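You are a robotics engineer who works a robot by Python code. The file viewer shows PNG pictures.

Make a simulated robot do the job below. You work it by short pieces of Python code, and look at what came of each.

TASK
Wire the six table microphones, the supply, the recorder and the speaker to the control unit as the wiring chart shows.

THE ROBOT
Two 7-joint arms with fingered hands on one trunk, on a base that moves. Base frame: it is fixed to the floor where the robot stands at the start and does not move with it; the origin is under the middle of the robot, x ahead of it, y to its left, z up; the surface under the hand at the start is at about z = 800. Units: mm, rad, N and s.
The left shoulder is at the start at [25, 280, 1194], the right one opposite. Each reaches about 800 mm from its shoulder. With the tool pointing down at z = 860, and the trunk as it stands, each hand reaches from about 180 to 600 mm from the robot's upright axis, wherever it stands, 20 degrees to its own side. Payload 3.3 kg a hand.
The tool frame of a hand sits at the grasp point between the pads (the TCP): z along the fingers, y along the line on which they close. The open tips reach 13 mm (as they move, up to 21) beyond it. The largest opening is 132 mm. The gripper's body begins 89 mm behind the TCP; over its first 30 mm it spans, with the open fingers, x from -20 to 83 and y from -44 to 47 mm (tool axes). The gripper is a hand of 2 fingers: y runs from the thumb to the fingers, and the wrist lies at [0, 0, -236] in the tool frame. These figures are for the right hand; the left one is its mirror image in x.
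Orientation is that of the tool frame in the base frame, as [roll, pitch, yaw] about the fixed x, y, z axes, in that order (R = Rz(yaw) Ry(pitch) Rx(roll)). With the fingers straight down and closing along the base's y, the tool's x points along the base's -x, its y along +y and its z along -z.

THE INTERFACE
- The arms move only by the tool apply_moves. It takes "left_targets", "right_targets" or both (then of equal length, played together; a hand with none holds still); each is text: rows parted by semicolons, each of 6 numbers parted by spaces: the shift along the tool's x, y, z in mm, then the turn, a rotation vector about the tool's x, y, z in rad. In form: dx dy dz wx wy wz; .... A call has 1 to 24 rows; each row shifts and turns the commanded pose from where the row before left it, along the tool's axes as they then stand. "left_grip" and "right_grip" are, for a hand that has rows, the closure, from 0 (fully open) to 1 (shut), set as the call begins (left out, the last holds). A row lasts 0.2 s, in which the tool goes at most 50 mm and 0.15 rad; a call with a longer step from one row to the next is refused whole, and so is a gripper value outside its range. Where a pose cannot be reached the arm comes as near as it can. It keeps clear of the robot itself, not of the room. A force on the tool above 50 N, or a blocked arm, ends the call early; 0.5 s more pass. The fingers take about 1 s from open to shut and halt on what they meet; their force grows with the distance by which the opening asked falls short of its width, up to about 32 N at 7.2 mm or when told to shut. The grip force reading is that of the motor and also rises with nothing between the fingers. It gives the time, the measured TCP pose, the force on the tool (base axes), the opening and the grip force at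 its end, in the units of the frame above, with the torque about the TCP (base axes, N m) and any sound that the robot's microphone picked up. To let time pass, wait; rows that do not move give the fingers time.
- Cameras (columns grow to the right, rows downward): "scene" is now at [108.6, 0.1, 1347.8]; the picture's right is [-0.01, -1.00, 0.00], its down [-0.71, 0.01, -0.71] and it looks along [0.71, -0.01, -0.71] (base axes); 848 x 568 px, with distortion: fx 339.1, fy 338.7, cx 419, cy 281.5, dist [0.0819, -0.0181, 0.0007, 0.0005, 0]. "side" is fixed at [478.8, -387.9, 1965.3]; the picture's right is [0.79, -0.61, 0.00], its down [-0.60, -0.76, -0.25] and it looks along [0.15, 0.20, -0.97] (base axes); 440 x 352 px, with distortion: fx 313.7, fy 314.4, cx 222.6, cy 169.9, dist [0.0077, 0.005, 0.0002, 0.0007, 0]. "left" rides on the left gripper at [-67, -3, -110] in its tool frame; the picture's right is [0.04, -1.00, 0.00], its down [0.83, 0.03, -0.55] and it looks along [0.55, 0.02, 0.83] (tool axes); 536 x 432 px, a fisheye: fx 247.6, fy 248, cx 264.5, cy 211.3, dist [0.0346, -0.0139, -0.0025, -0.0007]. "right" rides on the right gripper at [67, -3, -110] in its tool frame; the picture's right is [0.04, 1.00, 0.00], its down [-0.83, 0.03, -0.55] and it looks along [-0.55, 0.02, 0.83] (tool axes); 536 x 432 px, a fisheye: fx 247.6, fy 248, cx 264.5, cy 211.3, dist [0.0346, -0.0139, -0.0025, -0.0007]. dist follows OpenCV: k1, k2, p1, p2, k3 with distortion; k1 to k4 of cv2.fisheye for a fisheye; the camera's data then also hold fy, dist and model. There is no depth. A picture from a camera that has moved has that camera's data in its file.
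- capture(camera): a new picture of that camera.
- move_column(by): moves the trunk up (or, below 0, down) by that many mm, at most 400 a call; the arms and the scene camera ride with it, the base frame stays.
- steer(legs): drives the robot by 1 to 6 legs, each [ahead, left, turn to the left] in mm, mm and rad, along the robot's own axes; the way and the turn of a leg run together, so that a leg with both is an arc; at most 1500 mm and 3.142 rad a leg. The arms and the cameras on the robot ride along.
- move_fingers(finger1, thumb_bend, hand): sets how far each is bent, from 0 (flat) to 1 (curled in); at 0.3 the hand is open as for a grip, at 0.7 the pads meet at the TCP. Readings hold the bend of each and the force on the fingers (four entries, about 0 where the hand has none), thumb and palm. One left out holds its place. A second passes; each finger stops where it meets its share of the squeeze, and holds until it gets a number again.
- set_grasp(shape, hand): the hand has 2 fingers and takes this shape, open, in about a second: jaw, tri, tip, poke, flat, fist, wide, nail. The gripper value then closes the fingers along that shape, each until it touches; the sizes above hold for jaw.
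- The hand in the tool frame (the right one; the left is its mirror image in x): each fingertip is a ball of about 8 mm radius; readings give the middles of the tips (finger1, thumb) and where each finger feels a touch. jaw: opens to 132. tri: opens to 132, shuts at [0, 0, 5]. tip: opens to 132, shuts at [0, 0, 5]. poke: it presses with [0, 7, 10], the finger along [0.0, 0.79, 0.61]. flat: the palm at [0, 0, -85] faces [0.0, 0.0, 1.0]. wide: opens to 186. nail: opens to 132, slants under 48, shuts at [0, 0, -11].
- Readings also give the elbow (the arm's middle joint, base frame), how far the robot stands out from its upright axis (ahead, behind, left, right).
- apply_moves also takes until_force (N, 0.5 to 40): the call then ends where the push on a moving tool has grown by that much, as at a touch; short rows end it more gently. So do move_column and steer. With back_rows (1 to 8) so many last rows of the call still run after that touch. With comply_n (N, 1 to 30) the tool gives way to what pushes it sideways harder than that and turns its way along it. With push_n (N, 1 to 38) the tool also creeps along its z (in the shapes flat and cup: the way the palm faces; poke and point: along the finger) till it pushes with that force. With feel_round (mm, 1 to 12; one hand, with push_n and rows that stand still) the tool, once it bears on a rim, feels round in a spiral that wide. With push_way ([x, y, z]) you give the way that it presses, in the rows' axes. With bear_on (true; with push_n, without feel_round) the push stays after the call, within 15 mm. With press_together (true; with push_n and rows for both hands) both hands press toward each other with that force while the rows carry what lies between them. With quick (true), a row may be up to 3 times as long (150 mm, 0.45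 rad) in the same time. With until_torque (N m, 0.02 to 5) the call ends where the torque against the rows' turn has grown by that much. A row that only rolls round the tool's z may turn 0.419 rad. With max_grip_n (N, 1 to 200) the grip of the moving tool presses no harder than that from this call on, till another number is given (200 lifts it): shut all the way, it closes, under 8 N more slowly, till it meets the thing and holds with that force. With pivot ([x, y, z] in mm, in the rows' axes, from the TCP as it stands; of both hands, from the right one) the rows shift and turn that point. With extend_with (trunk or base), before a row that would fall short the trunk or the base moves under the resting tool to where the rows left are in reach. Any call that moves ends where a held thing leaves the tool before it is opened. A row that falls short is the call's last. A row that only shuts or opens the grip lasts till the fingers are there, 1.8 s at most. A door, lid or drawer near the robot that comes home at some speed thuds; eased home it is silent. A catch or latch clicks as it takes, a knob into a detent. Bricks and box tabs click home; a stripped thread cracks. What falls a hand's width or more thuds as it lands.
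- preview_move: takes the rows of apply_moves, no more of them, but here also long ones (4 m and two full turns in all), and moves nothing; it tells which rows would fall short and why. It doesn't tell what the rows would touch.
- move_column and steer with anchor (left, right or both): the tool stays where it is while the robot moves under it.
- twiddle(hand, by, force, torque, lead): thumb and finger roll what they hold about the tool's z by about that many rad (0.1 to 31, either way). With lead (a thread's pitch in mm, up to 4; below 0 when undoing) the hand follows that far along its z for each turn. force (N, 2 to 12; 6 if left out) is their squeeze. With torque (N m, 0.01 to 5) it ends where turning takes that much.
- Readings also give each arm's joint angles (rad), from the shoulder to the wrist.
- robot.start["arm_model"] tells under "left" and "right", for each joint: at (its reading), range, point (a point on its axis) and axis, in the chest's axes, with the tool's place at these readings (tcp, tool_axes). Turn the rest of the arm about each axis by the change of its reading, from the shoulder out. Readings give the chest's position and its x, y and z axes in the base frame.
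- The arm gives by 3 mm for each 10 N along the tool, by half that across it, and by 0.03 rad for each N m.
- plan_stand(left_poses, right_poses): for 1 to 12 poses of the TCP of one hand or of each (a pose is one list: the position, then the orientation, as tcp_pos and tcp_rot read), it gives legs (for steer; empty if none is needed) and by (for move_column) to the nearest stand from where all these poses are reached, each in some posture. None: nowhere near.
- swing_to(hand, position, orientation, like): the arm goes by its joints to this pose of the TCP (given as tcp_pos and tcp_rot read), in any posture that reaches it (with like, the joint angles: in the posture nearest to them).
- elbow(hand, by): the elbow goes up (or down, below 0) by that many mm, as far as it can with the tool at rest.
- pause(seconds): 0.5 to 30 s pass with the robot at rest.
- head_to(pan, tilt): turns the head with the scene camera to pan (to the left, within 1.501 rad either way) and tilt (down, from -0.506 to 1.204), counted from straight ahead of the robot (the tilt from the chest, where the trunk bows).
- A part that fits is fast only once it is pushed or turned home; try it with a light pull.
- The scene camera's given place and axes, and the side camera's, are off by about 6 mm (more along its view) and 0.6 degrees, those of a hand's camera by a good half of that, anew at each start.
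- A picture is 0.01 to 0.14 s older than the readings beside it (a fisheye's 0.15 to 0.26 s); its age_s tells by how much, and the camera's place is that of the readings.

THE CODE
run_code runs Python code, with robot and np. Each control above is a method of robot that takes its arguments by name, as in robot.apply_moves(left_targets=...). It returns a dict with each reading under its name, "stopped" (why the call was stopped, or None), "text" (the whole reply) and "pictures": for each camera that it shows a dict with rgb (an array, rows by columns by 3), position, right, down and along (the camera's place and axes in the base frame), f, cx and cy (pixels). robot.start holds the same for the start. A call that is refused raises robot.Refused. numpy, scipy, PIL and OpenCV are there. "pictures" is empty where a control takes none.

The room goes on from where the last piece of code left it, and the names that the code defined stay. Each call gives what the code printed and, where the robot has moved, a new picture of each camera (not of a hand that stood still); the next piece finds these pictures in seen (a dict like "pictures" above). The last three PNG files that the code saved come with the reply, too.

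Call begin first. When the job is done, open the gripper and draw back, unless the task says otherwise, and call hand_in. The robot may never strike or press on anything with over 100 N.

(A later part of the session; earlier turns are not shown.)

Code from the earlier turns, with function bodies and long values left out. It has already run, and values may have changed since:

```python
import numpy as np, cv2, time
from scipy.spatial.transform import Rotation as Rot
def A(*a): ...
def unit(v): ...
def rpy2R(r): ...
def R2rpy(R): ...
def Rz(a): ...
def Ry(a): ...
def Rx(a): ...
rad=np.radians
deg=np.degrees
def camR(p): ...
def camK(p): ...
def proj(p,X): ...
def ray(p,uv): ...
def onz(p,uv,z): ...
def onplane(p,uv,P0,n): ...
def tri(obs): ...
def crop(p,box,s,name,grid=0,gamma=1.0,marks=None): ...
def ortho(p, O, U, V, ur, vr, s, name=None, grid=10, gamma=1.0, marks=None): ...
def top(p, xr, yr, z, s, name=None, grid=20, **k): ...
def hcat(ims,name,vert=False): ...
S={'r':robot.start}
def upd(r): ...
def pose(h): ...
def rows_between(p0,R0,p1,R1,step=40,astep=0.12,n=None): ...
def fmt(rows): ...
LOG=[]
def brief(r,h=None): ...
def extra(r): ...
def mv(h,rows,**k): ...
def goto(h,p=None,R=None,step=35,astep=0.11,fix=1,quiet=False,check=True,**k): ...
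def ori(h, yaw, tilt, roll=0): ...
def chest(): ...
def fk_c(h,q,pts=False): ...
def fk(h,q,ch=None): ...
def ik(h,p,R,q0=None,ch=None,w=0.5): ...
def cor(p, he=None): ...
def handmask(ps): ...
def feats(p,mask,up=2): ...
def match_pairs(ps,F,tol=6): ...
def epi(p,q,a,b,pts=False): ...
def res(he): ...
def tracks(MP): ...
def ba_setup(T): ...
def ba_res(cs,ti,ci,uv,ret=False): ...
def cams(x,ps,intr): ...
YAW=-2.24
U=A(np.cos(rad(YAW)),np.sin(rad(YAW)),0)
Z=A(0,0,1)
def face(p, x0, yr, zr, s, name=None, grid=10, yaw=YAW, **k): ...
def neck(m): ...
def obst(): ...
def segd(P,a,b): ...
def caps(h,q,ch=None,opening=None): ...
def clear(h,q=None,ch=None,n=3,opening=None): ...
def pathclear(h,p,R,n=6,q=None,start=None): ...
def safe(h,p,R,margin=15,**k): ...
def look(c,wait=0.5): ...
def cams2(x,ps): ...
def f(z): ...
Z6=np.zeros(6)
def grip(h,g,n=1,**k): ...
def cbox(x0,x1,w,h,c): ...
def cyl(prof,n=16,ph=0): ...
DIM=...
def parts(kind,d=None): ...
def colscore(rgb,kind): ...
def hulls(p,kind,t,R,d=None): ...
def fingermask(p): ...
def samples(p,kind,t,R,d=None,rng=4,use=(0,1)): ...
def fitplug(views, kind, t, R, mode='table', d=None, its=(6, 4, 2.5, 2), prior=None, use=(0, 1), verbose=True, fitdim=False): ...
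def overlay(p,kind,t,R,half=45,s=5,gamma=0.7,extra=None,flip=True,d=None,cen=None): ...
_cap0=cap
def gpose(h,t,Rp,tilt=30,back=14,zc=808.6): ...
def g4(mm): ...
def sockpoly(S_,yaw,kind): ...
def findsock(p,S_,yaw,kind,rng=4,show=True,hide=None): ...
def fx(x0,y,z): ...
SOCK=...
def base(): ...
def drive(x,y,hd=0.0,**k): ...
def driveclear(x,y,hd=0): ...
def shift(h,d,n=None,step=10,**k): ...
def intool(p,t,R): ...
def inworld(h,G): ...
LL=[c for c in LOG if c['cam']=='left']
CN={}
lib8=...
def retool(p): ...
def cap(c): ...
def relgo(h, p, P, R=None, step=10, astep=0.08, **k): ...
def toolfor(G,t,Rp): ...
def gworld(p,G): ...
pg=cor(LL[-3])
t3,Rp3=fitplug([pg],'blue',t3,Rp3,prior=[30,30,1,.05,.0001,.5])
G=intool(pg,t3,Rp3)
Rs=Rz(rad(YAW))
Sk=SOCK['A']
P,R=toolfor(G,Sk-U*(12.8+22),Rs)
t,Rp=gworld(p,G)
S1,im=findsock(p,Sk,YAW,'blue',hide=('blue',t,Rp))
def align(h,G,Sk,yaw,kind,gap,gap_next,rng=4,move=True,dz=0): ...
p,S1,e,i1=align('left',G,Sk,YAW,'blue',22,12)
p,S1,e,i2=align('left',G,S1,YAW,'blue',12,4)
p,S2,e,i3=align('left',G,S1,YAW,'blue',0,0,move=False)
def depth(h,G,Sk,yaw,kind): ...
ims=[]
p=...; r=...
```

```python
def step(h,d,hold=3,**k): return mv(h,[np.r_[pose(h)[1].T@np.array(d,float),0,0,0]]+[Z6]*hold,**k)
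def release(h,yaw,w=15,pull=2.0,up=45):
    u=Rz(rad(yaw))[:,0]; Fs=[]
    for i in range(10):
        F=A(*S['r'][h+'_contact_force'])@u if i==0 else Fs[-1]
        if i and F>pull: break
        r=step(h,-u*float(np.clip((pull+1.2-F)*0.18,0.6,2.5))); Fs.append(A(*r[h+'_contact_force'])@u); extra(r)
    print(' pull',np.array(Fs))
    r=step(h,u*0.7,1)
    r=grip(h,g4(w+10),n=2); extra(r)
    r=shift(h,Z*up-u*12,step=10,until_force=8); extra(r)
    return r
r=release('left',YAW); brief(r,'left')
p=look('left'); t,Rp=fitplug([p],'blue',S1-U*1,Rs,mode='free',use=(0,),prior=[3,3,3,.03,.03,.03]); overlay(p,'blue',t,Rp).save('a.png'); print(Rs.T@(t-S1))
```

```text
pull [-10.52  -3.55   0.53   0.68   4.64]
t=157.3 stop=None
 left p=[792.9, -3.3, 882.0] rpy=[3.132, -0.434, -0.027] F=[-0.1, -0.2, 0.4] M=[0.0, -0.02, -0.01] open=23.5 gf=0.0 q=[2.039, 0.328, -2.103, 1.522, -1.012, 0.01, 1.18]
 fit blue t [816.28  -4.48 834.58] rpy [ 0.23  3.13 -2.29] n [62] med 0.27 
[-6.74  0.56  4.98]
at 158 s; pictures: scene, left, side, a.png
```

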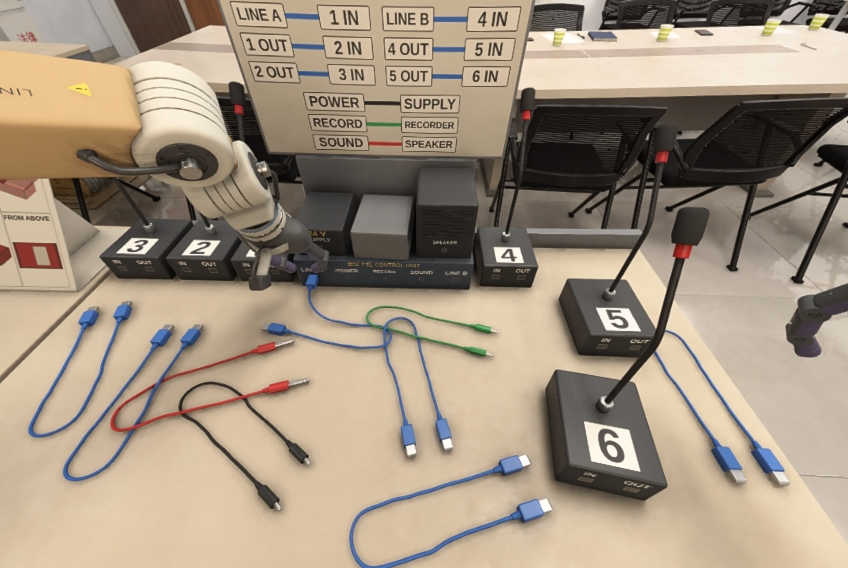

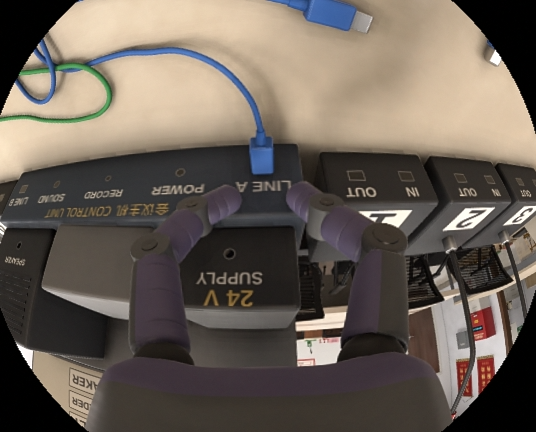

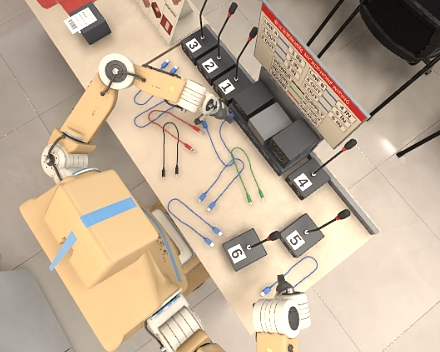

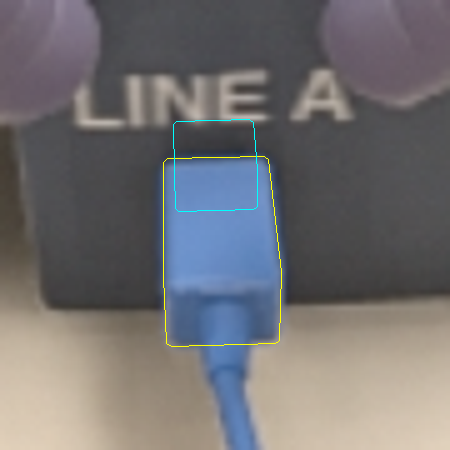

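```python
lib9=r'''
ZC={'blue':806.7,'red':806.6,'green':805.5,'black':805.5}
def roughplug(p,xy,kind,yaw0=None,rng=22):
    s=2; Hh=50; im=top(p,(xy[0]-Hh,xy[0]+Hh),(xy[1]-Hh,xy[1]+Hh),ZC[kind],s,None,0)
    m=np.clip(colscore(im.arr,kind),0,1).astype(np.float32)
    L,W=DIM[kind][:2]; best=None
    g=(np.arange(81)-40)/s; vv,uu=np.meshgrid(-g,-g)
    for a in (range(-180,180,5) if yaw0 is None else range(int(yaw0)-40,int(yaw0)+41,4)):
        x=uu*np.cos(rad(a))+vv*np.sin(rad(a)); y=-uu*np.sin(rad(a))+vv*np.cos(rad(a))
        k=np.where((abs(x)<L/2)&(abs(y)<W/2),1.,np.where((abs(x)<L/2+7)&(abs(y)<W/2+6),-0.5,0)); k[(x<-L/2)&(x>-L/2-8)&(abs(y)<3.5)]=1
        c=cv2.filter2D(m,-1,k.astype(np.float32)); a0=int((Hh-rng)*s); c=c[a0:-a0,a0:-a0]
        i,j=np.unravel_index(np.argmax(c),c.shape)
        if best is None or c[i,j]>best[0]: best=(c[i,j],a,xy[0]+Hh-(i+a0+.5)/s,xy[1]+Hh-(j+a0+.5)/s)
    Rp=Rz(rad(best[1])); t=A(best[2],best[3],ZC[kind])+Rp[:,0]*L/2
    return fitplug([p],kind,t,Rp)
def hover(h,kind,t,Rp,tilt=25,up=30,w=None,margin=12,via=True):
    P,R=gpose(h,t,Rp,tilt); g=g4(DIM[kind][1]+(w or 13))
    r=safe(h,P+Z*(up+20),R,margin=margin,grip=g,quiet=True,fix=0); 
    if r['stopped']: raise RuntimeError('stopped')
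    r=goto(h,P+Z*up,R,quiet=True,fix=0,until_force=6); 
    if r['stopped']: raise RuntimeError('stopped')
    p=look(h); t,Rp=fitplug([p],kind,t,Rp); print(' q',S['r'][h+'_joint angles'],clear(h,n=2))
    return p,t,Rp
def pick(h,kind,p,t,Rp,tilt=25,back=14,lift=25,zc=809.6):
    P,R=gpose(h,t,Rp,tilt,back); r=relgo(h,p,P+Z*9,R,step=8,until_force=5); extra(r)
    if r['stopped']: raise RuntimeError('stopped on the way down')
    p=look(h); t,Rp=fitplug([p],kind,t,Rp,its=(4,2.5,2))
    P,R=gpose(h,t,Rp,tilt,back,zc=zc); r=relgo(h,p,P,R,step=2.5,until_force=3)
    p=look(h); print(' down: tip z %.1f'%(p['tcp']+5*p['R'][:,2])[2],S['r'][h+'_contact_force'],'touched' if r['stopped'] else '')
    t,Rp=fitplug([p],kind,t,Rp,its=(4,2.5,2)); print(' grip point in tool',p['R'].T@(t-back*Rp[:,0]-p['tcp']))
    i0=overlay(p,kind,t,Rp,40,4)
    r=grip(h,1.0,n=3); extra(r); print(' shut',r[h+'_opening'],r[h+'_gripper_force'],r[h+'_fingertips'],r[h+'_contact_force'])
    p=look(h); t,Rp=fitplug([p],kind,t,Rp,prior=[30,30,0.7,.05 if kind=='blue' else .0001,.0001,.5],its=(4,2.5,2)); G=intool(p,t,Rp); i1=overlay(p,kind,t,Rp,40,4)
    r=shift(h,Z*lift,step=7); extra(r); p=look(h); i2=overlay(p,kind,*gworld(p,G),40,4)
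    print(' G',G[0],deg(R2rpy(G[1])),'lifted',S['r'][h+'_opening'],S['r'][h+'_contact_force'])
    return G,hcat([i0,i1,i2],None)
def refit(p,kind,G,use=(0,1),prior=[.7,.7,.7,.03,.1,.05]):
    t,Rp=fitplug([p],kind,*gworld(p,G),mode='free',prior=prior,its=(3,2.5,2),use=use); return intool(p,t,Rp)
def carry(h,kind,G,Sk,yaw,gap=24,zvia=None,back=12,margin=12):
    u=Rz(rad(yaw))[:,0]; P,R=toolfor(G,Sk-u*(DIM[kind][3]+gap),Rz(rad(yaw)))
    V=P-u*back; V[2]=zvia or P[2]+14
    r=safe(h,V,R,astep=0.09,step=20,fix=0,quiet=True,margin=margin); extra(r)
    if r['stopped']: raise RuntimeError('stopped')
    r=goto(h,P,R,step=8,fix=0,quiet=True,until_force=6); extra(r)
    p,S1,e,ims=align(h,G,Sk,yaw,kind,gap,14); print(' q',S['r'][h+'_joint angles'],clear(h,n=2))
    return S1,hcat(ims,None)
def insert(h,kind,G,S1,yaw,fmax=15,rng=3,dz=0):
    u=Rz(rad(yaw))[:,0]; l=DIM[kind][3]
    p,S1,e,i2=align(h,G,S1,yaw,kind,14,3,rng=rng,dz=dz)
    r=shift(h,u*(l+3),step=1.5,until_force=4); 
    p,d=depth(h,G,S1,yaw,kind); print(' first stop: gap %.1f (nose %.1f)'%(d,l),r[h+'_contact_force'],bool(r['stopped'])); snap='snap' in r['text']
    if 'heard' in r['text']: extra(r)
    i3=overlay(p,kind,*gworld(p,G),50,4)
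    if d>l-2.5:
        print(' NOT IN'); return S1,False,hcat(i2+[i3],None)
    ok,i4=pushhome(h,kind,G,S1,yaw,fmax)
    return S1,ok or snap,hcat(i2+[i3,i4],None)
def pushhome(h,kind,G,S1,yaw,fmax=15,n=24):
    u=Rz(rad(yaw))[:,0]; snap=False; tr=[]
    for i in range(n):
        r=step(h,u*1.5); p,d=depth(h,G,S1,yaw,kind); F=Rz(rad(yaw)).T@A(*r[h+'_contact_force'])
        hd=[l for l in r['text'].split('\n') if 'heard' in l]; tr.append('%.1f:%.0f,%.0f,%.0f%s'%(d,*F,' '+hd[0] if hd else ''))
        snap|=any('snap' in x or 'click' in x for x in hd)
        if -F[0]>fmax or (snap and -F[0]>10.5) or d<-4 or r['stopped']: break
    print(' push',' | '.join(tr))
    return snap,overlay(p,kind,*gworld(p,G),50,4)
def release(h,yaw,w=15,pull=1.5,up=45,back=12):
    u=Rz(rad(yaw))[:,0]; Fs=[A(*S['r'][h+'_contact_force'])@u]
    for i in range(12):
        F=Fs[-1]
        if i and F>pull: break
        r=step(h,-u*float(np.clip((pull+0.5-F)*0.2,0.5,2.5))); Fs.append(A(*r[h+'_contact_force'])@u); extra(r)
    print(' pull',np.array(Fs))
    r=step(h,u*0.8,1)
    r=grip(h,g4(w+10),n=2); extra(r)
    r=shift(h,Z*up-u*back,step=10,until_force=8); extra(r)
    return r
'''
open('lib9.py','w').write(lib9); exec(lib9)
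t,Rp=roughplug(p,(722,38),'blue',75)
p,t,Rp=hover('left','blue',t,Rp)
hcat([overlay(p,'blue',t,Rp),overlay(p,'blue',SOCK['A'],Rs,half=55,s=4)],'a.png')
```

```text
fit blue t [719.62  51.92 806.7 ] rpy [-0.    0.   75.74] n [74] med 0.25 
 fit blue t [719.69  49.3  806.7 ] rpy [-0.    0.   76.57] n [89] med 0.41 
 q [1.993, -0.033, -2.283, 1.316, -1.353, 0.307, 2.539] [(151, 'wrist', 'speaker'), (195, 'f1', 'neck1')]
at 162 s; pictures: scene, left, side, a.png
```

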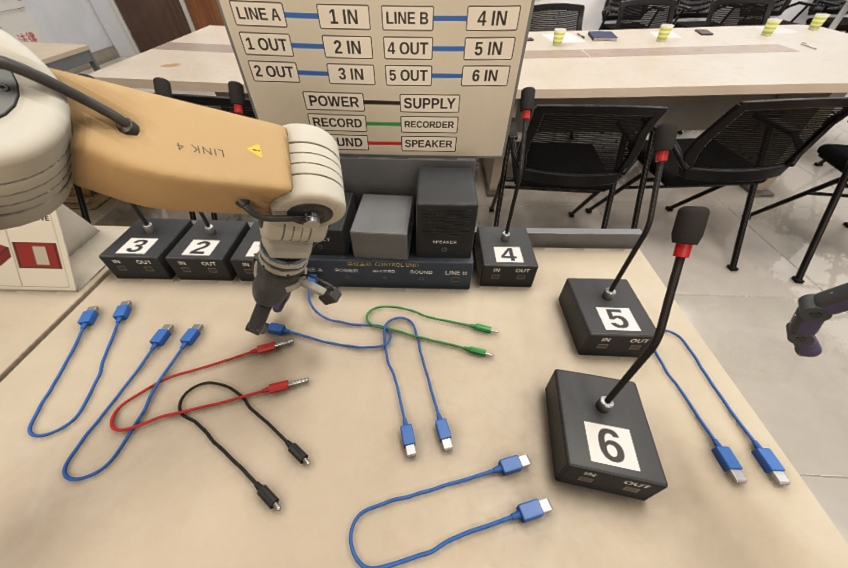

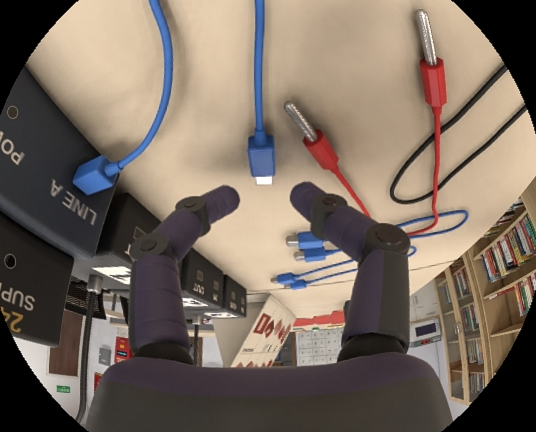

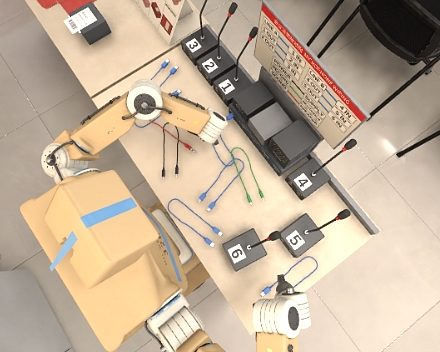

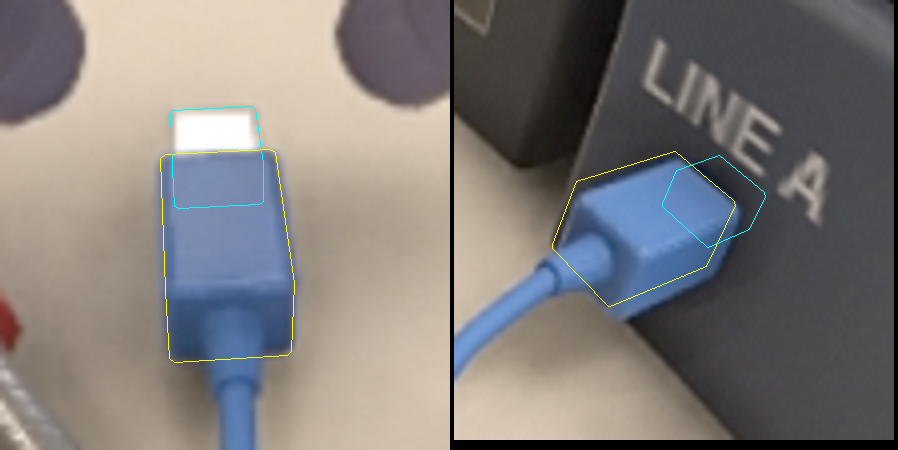

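```python
r=grip('left',g4(24.5),n=2); p=look('left')
G,im1=pick('left','blue',p,t,Rp)
S1,im2=carry('left','blue',G,SOCK['1IN'],YAW)
hcat([im1,im2],'a.png',True)
```

```text
fit blue t [719.03  51.8  806.7 ] rpy [-0.    0.   75.85] n [88] med 0.36 
 down: tip z 810.9 [0.2, 0.9, 0.1] 
 fit blue t [718.9   49.99 806.7 ] rpy [-0.    0.   76.59] n [89] med 0.35 
 grip point in tool [-2.59 -0.05  8.4 ]
 shut 12.1 14.4 [[0.8, 13.5, 4.5], [0.0, -13.0, 3.6]] [-0.2, 0.1, 0.0]
 fit blue t [718.98  49.76 807.25] rpy [ 0.71 -0.01 77.94] n [46] med 0.26 
 G [10.14 -0.36 13.29] [-178.5   -24.93   -1.93] lifted 11.7 [0.6, 0.0, 0.5]
 socket off dy 0.2 dz -0.2 score 45.0 n 50
 tip->socket (ahead,left,up) [23.33  0.46 -2.77] plug rpy [-0.2  -0.27 -2.27]
 q [1.941, 0.658, -2.147, 1.517, -0.885, -0.031, 0.803] [(125, 'f1', 'neck1'), (145, 'f2', 'neck2')]
at 178 s; pictures: scene, left, side, a.png
```

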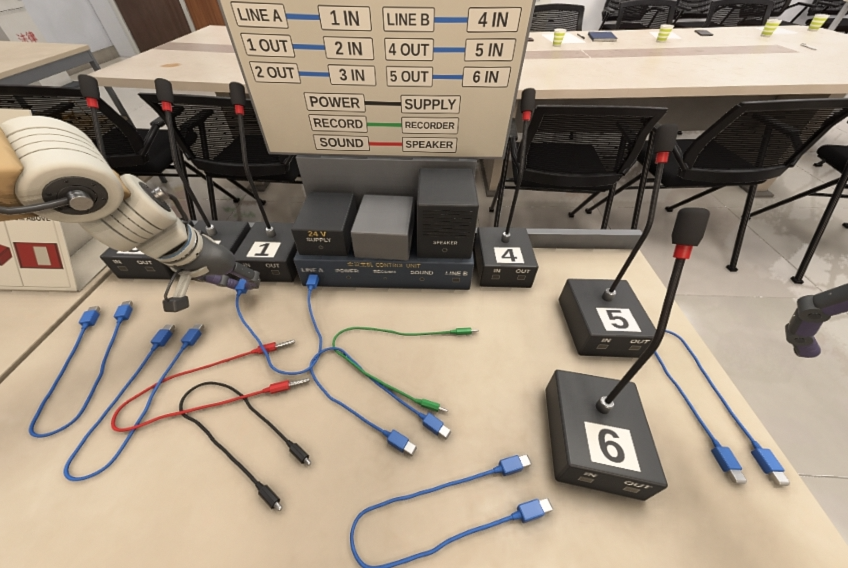

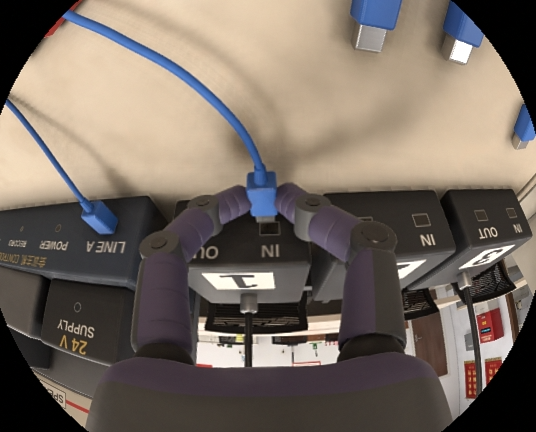

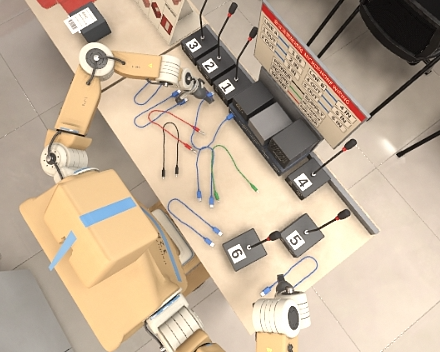

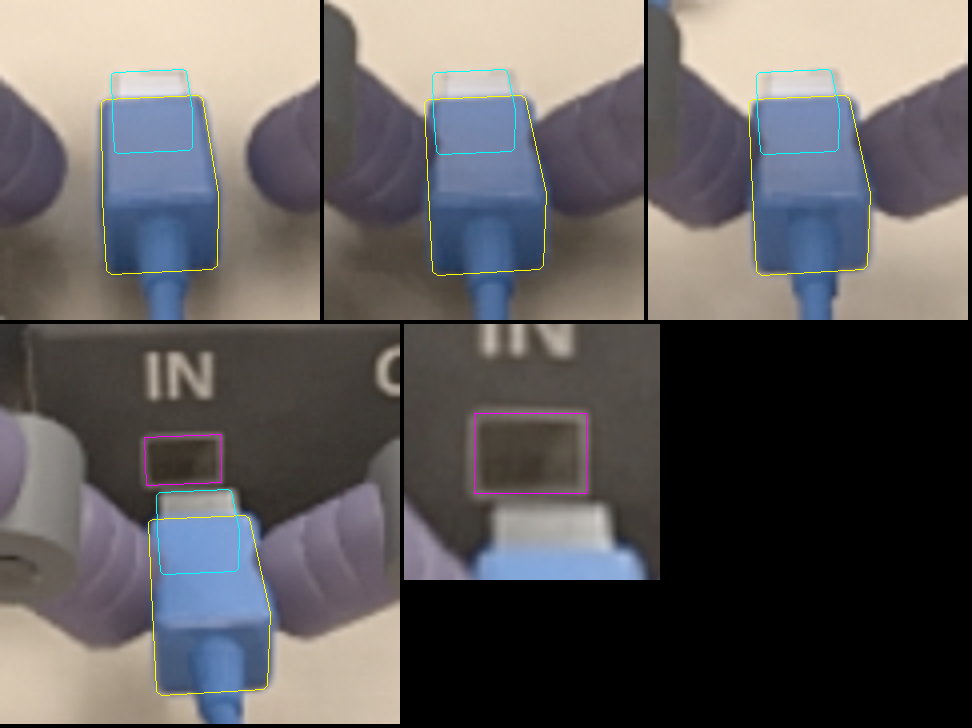

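```python
p=look('left'); brief(S['r'],'left'); print(S['r']['left_finger forces'])
G2=refit(p,'blue',G); print(G2[0],deg(R2rpy(G2[1])),G[0],deg(R2rpy(G[1])))
s_=look('scene',0)
hcat([overlay(p,'blue',*gworld(p,G),40,7),overlay(p,'blue',*gworld(p,G2),40,7),overlay(p,None,*gworld(p,G2),40,7)],'a.png')
top(s_,(520,830),(-330,160),804,3,'b.png',grid=50)
```

```text
t=181.6 stop=None
 left p=[796.1, 119.0, 836.0] rpy=[3.124, -0.434, -0.066] F=[-0.5, 0.0, -0.2] M=[0.0, -0.02, 0.05] open=11.7 gf=14.4 q=[1.941, 0.66, -2.147, 1.518, -0.885, -0.033, 0.805]
[13.7, 0.1, 0.0, 0.0, 13.6, 0.1]
 fit blue t [811.55 116.97 828.25] rpy [ 0.41  0.57 -2.51] n [55] med 0.08 
[10.06 -0.02 12.96] [-177.95  -25.43   -1.93] [10.14 -0.36 13.29] [-178.5   -24.93   -1.93]
at 182 s; pictures: scene, side, a.png, b.png
```

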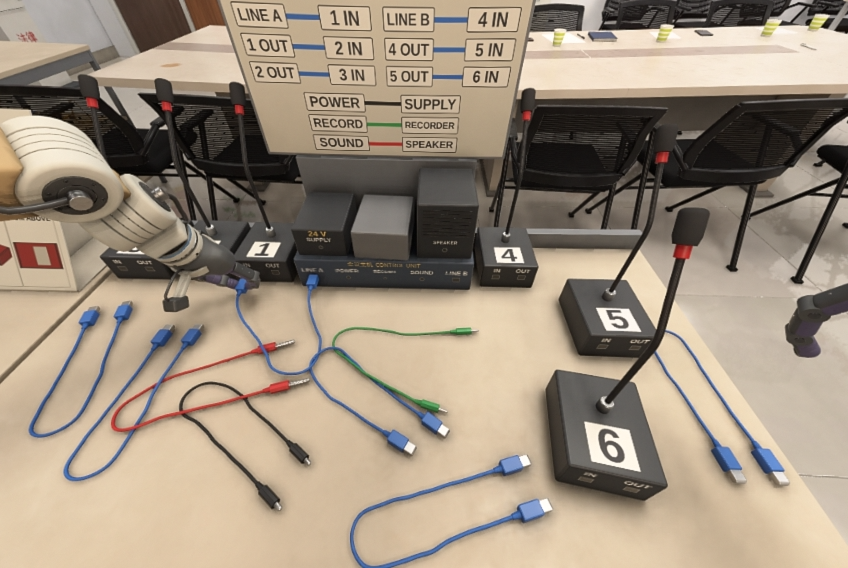

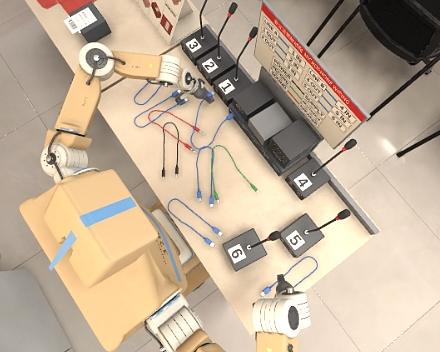

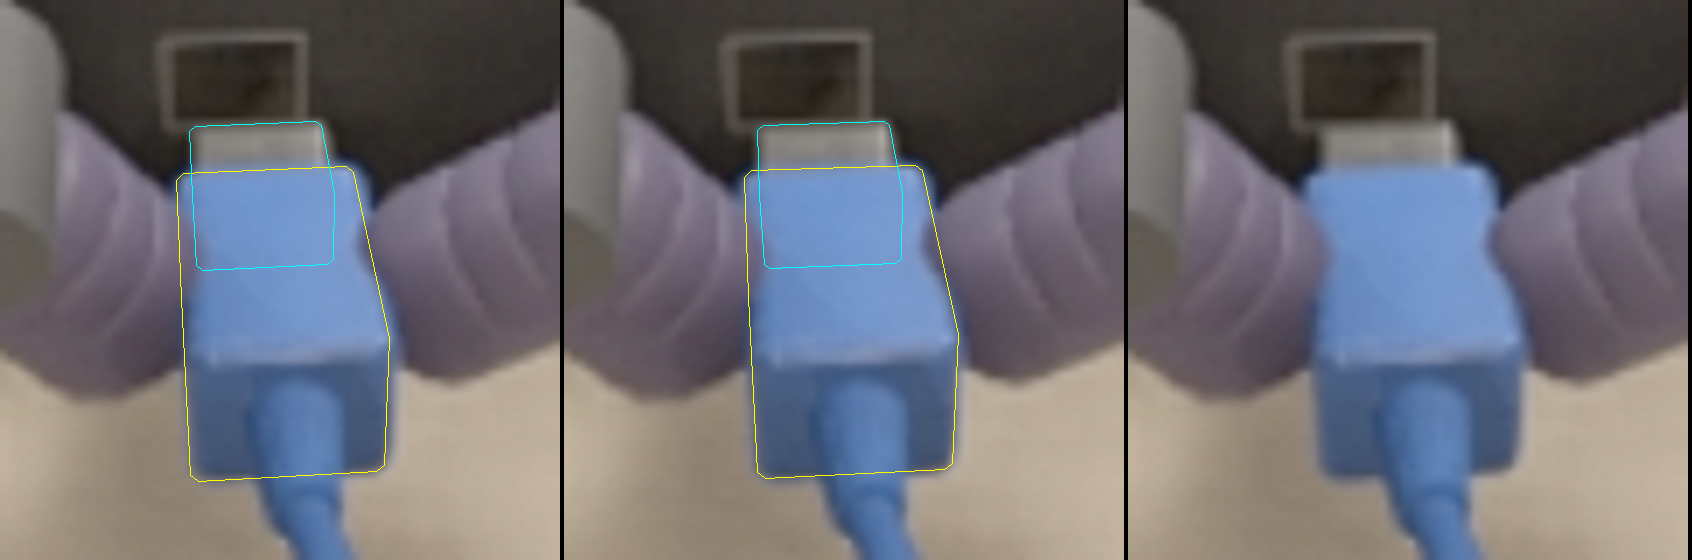

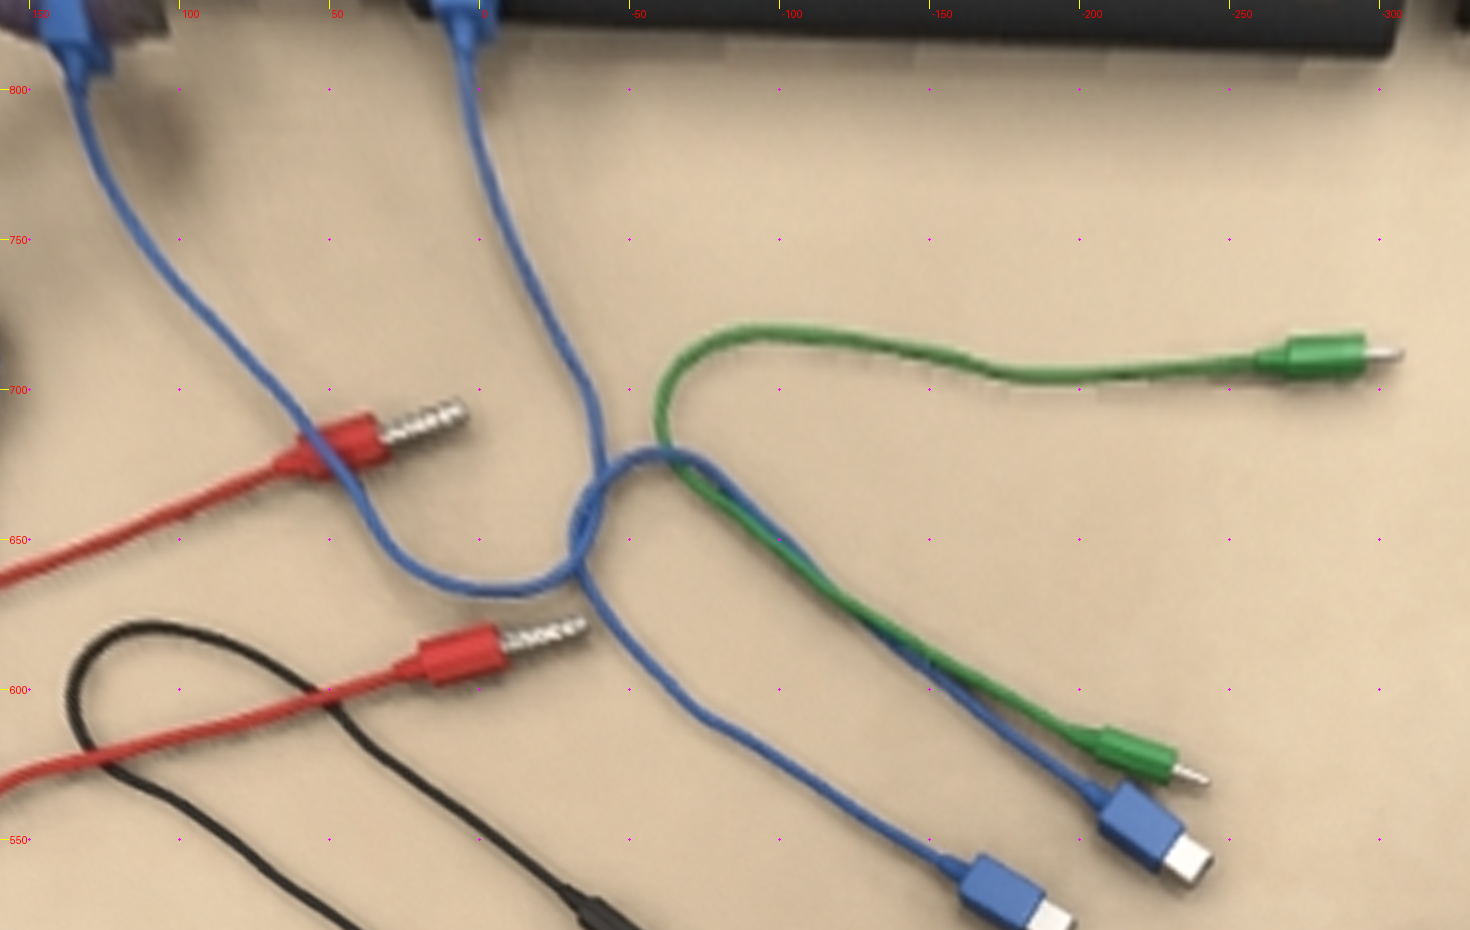

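```python
G=G2
S1,ok,im=insert('left','blue',G,S1,YAW); im.save('a.png'); print(ok)
```

```text
socket off dy -0.7 dz -0.4 score 44.6 n 47
 tip->socket (ahead,left,up) [13.5   1.62  0.98] plug rpy [ 0.41  0.57 -2.51]
 first stop: gap 11.9 (nose 12.8) [-1.1, -0.1, 0.2] True
 NOT IN
False
at 185 s; pictures: scene, left, side, a.png
```

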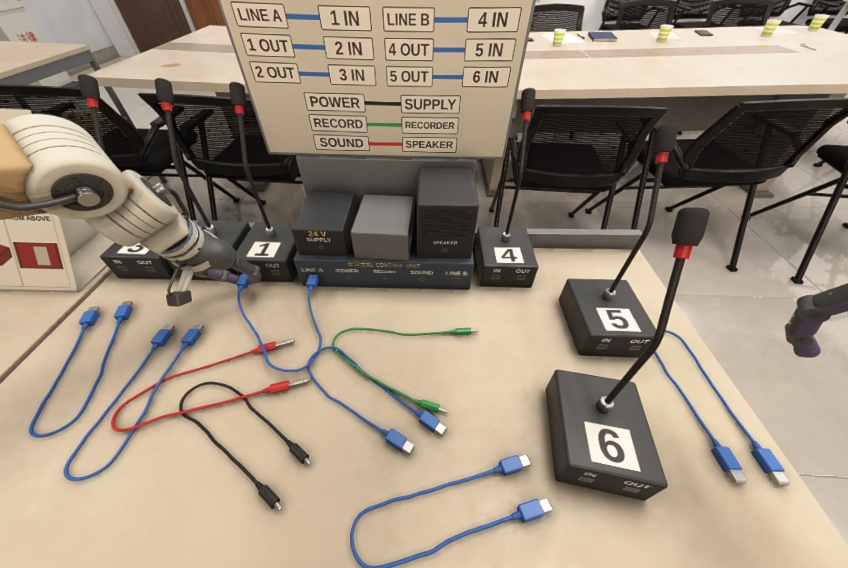

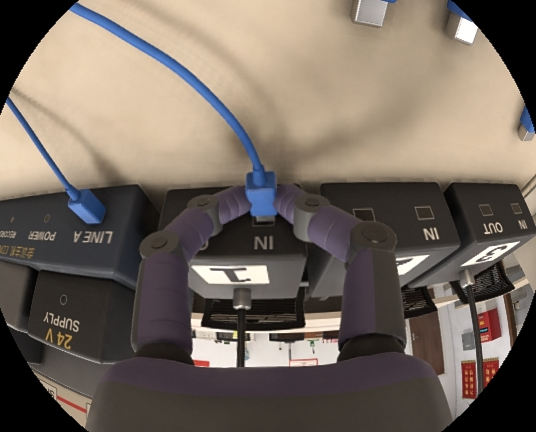

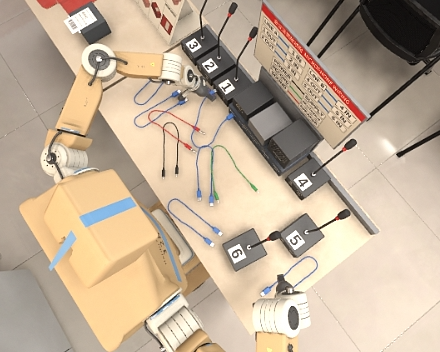

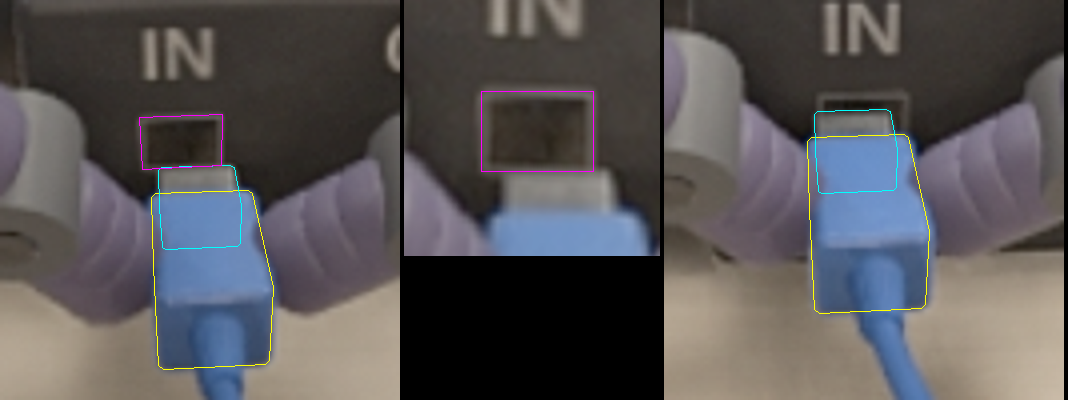

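```python
lib10=r'''
REF={}
def facepatch(p,S_,yaw,hide):
    s=5; v=Rz(rad(yaw))[:,1]
    im=ortho(p,S_,v,Z,(22,-22),(30,-12),s,None,0,gamma=0.6); g=cv2.GaussianBlur(im.arr.astype(np.float32).mean(2),(0,0),2)
    g=g-cv2.GaussianBlur(g,(0,0),6)
    yy,zz=np.meshgrid(22-(np.arange(220)+.5)/s,30-(np.arange(210)+.5)/s)
    m=((abs(yy)<14)&(zz>9)&(zz<23))|((abs(yy)<8.5)&(zz>1)&(zz<=9))
    if hide is not None:
        hm=fingermask(p)
        for idx,uv in hulls(p,*hide)[:2]: cv2.fillConvexPoly(hm,np.round(uv[idx]).astype(np.int32),1)
        hm=cv2.dilate(hm,np.ones((5,5),np.uint8))
        uv=proj(p,(S_+yy[...,None]*v+zz[...,None]*Z).reshape(-1,3)); m&=hm[np.clip(np.round(uv[:,1]).astype(int),0,431),np.clip(np.round(uv[:,0]).astype(int),0,535)].reshape(m.shape)==0
    return g,m
def tracksock(p,S_,yaw,hide,rng=4):
    g0,m0=REF['cur']; g,m=facepatch(p,S_,yaw,hide); best=(-2,0,0); n=int(rng*5); sc=np.zeros((2*n+1,2*n+1))
    m=cv2.dilate(m.astype(np.uint8),np.ones((1,1),np.uint8))>0
    I,J=np.nonzero(m); a=g[I,J]
    for i in range(-n,n+1):
        for j in range(-n,n+1):
            b=g0[I-i,J-j]; w=m0[I-i,J-j]
            aa=a[w]-a[w].mean(); bb=b[w]-b[w].mean(); sc[i+n,j+n]=aa@bb/np.sqrt((aa@aa)*(bb@bb)+1e-6)
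    i,j=np.unravel_index(np.argmax(sc),sc.shape); dz=-(i-n)/5; dy=-(j-n)/5
    return S_+Rz(rad(yaw))[:,1]*dy+Z*dz, sc.max()
def setref(p,S_,yaw,kind,hide,rng=4):
    S1,im=findsock(p,S_,yaw,kind,hide=hide,rng=rng); REF['cur']=facepatch(p,S1,yaw,hide); return S1,im
def where(h,kind,G,S_,yaw,wait=0.5):
    p=look(h,wait); t,Rp=gworld(p,G); S1,sc=tracksock(p,S_,yaw,(kind,t,Rp))
    e=Rz(rad(yaw)).T@(S1-t-Rp[:,0]*DIM[kind][3])
    return p,S1,e,sc
def servo(h,kind,G,S_,yaw,gap=2.5,tol=0.35,n=7,bias=(0,0)):
    Rs=Rz(rad(yaw)); tr=[]
    for i in range(n):
        p,S1,e,sc=where(h,kind,G,S_,yaw); e=e+A(0,*bias); tr.append('(%.1f %.1f %.1f c%.2f)'%(*e,sc))
        if sc<0.55: print(' track lost',tr); raise RuntimeError('lost')
        if np.abs(e[1:]).max()<tol and abs(e[0]-gap)<1.8: break
        d=A(e[0]-gap if abs(e[0]-gap)>1.2 else 0,e[1],e[2])
        r=shift(h,Rs@d,step=5)
    print(' servo',' '.join(tr)); t,Rp=gworld(p,G)
    return p,S1,e,overlay(p,kind,t,Rp,45,4,extra=[sockpoly(S1,yaw,kind)],cen=t+Rs[:,0]*8)
def feel(h,kind,G,S1,yaw,dist=None):
    u=Rz(rad(yaw))[:,0]; l=DIM[kind][3]
    r=shift(h,u*(dist or min(l+1,14)),step=1.0,until_force=4)
    if 'heard' in r['text']: extra(r)
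    p,S2,e,sc=where(h,kind,G,S1,yaw); print(' feel: tip->socket',e,'c%.2f'%sc,r[h+'_contact_force'],bool(r['stopped'])); t,Rp=gworld(p,G)
    return e,overlay(p,kind,t,Rp,45,4,extra=[sockpoly(S2,yaw,kind)],cen=t+u*8)
def insert(h,kind,G,S1,yaw,fmax=15,bias=(0,0),tries=2):
    u=Rz(rad(yaw))[:,0]; ims=[]
    for k in range(tries):
        p,S2,e,im=servo(h,kind,G,S1,yaw,bias=bias); ims.append(im)
        e,im=feel(h,kind,G,S1,yaw); ims.append(im)
        if e[0]<-2.8:
            ok,im=pushhome(h,kind,G,S1,yaw,fmax); ims.append(im); return ok,hcat(ims,None)
        shift(h,-u*3.5)
    print(' NOT IN'); return False,hcat(ims,None)
def carry(h,kind,G,Sk,yaw,gap=24,zvia=None,back=12,margin=12):
    u=Rz(rad(yaw))[:,0]; P,R=toolfor(G,Sk-u*(DIM[kind][3]+gap),Rz(rad(yaw)))
    V=P-u*back; V[2]=zvia or P[2]+14
    r=safe(h,V,R,astep=0.09,step=20,fix=0,quiet=True,margin=margin); extra(r)
    if r['stopped']: raise RuntimeError('stopped')
    r=goto(h,P,R,step=8,fix=0,quiet=True,until_force=6); extra(r)
    p=look(h); i0=overlay(p,kind,*gworld(p,G),40,4); G=refit(p,kind,G); print(' G',G[0],deg(R2rpy(G[1])),S['r'][h+'_gripper_force']); t,Rp=gworld(p,G)
    S1,im=setref(p,Sk,yaw,kind,(kind,t,Rp)); print(' q',S['r'][h+'_joint angles'],clear(h,n=2))
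    P,R=toolfor(G,S1-u*(DIM[kind][3]+10),Rz(rad(yaw))); r=relgo(h,p,P,R,step=6)
    return G,S1,hcat([i0,overlay(p,kind,t,Rp,45,4,extra=[sockpoly(S1,yaw,kind)],cen=t+u*8),im],None)
'''
open('lib10.py','w').write(lib10); exec(lib10)
pr=cor([c for c in LOG if c['cam']=='left'][-4]); t,Rp=gworld(pr,G); print(t)
S1,im=setref(pr,SOCK['1IN'],YAW,'blue',('blue',t,Rp))
print(where('left','blue',G,S1,YAW)[1:])
r=shift('left',-U*3.5)
ok,im=insert('left','blue',G,S1,YAW,tries=1); im.save('a.png'); print(ok)
```

```text
[801.46 118.84 832.57]
 socket off dy 0.2 dz -0.2 score 45.0 n 50
(array([837.85, 119.2 , 829.8 ]), array([-1.05, -1.4 ,  1.52]), np.float64(0.9498830437660217))
 servo (3.3 -2.2 0.0 c0.96) (4.7 1.1 -0.2 c0.98) (2.4 -0.6 -0.1 c0.98) (1.7 -0.0 0.7 c0.96) (0.3 0.5 1.1 c0.96) (4.5 -0.8 -1.8 c0.97) (1.7 0.5 1.4 c0.96)
 feel: tip->socket [-6.56 -0.27 -0.43] c0.97 [-0.9, 0.4, 0.2] True
 push 6.7:-1,2,-1 | 6.4:-6,1,-0 | 4.9:-7,2,0 | 4.2:-8,1,-0 | 3.7:-13,-1,-1 | -0.8:-8,-0,0 heard: snap | -1.2:-9,0,-2 | -1.4:-12,1,-1
True
at 215 s; pictures: scene, left, side, a.png
```

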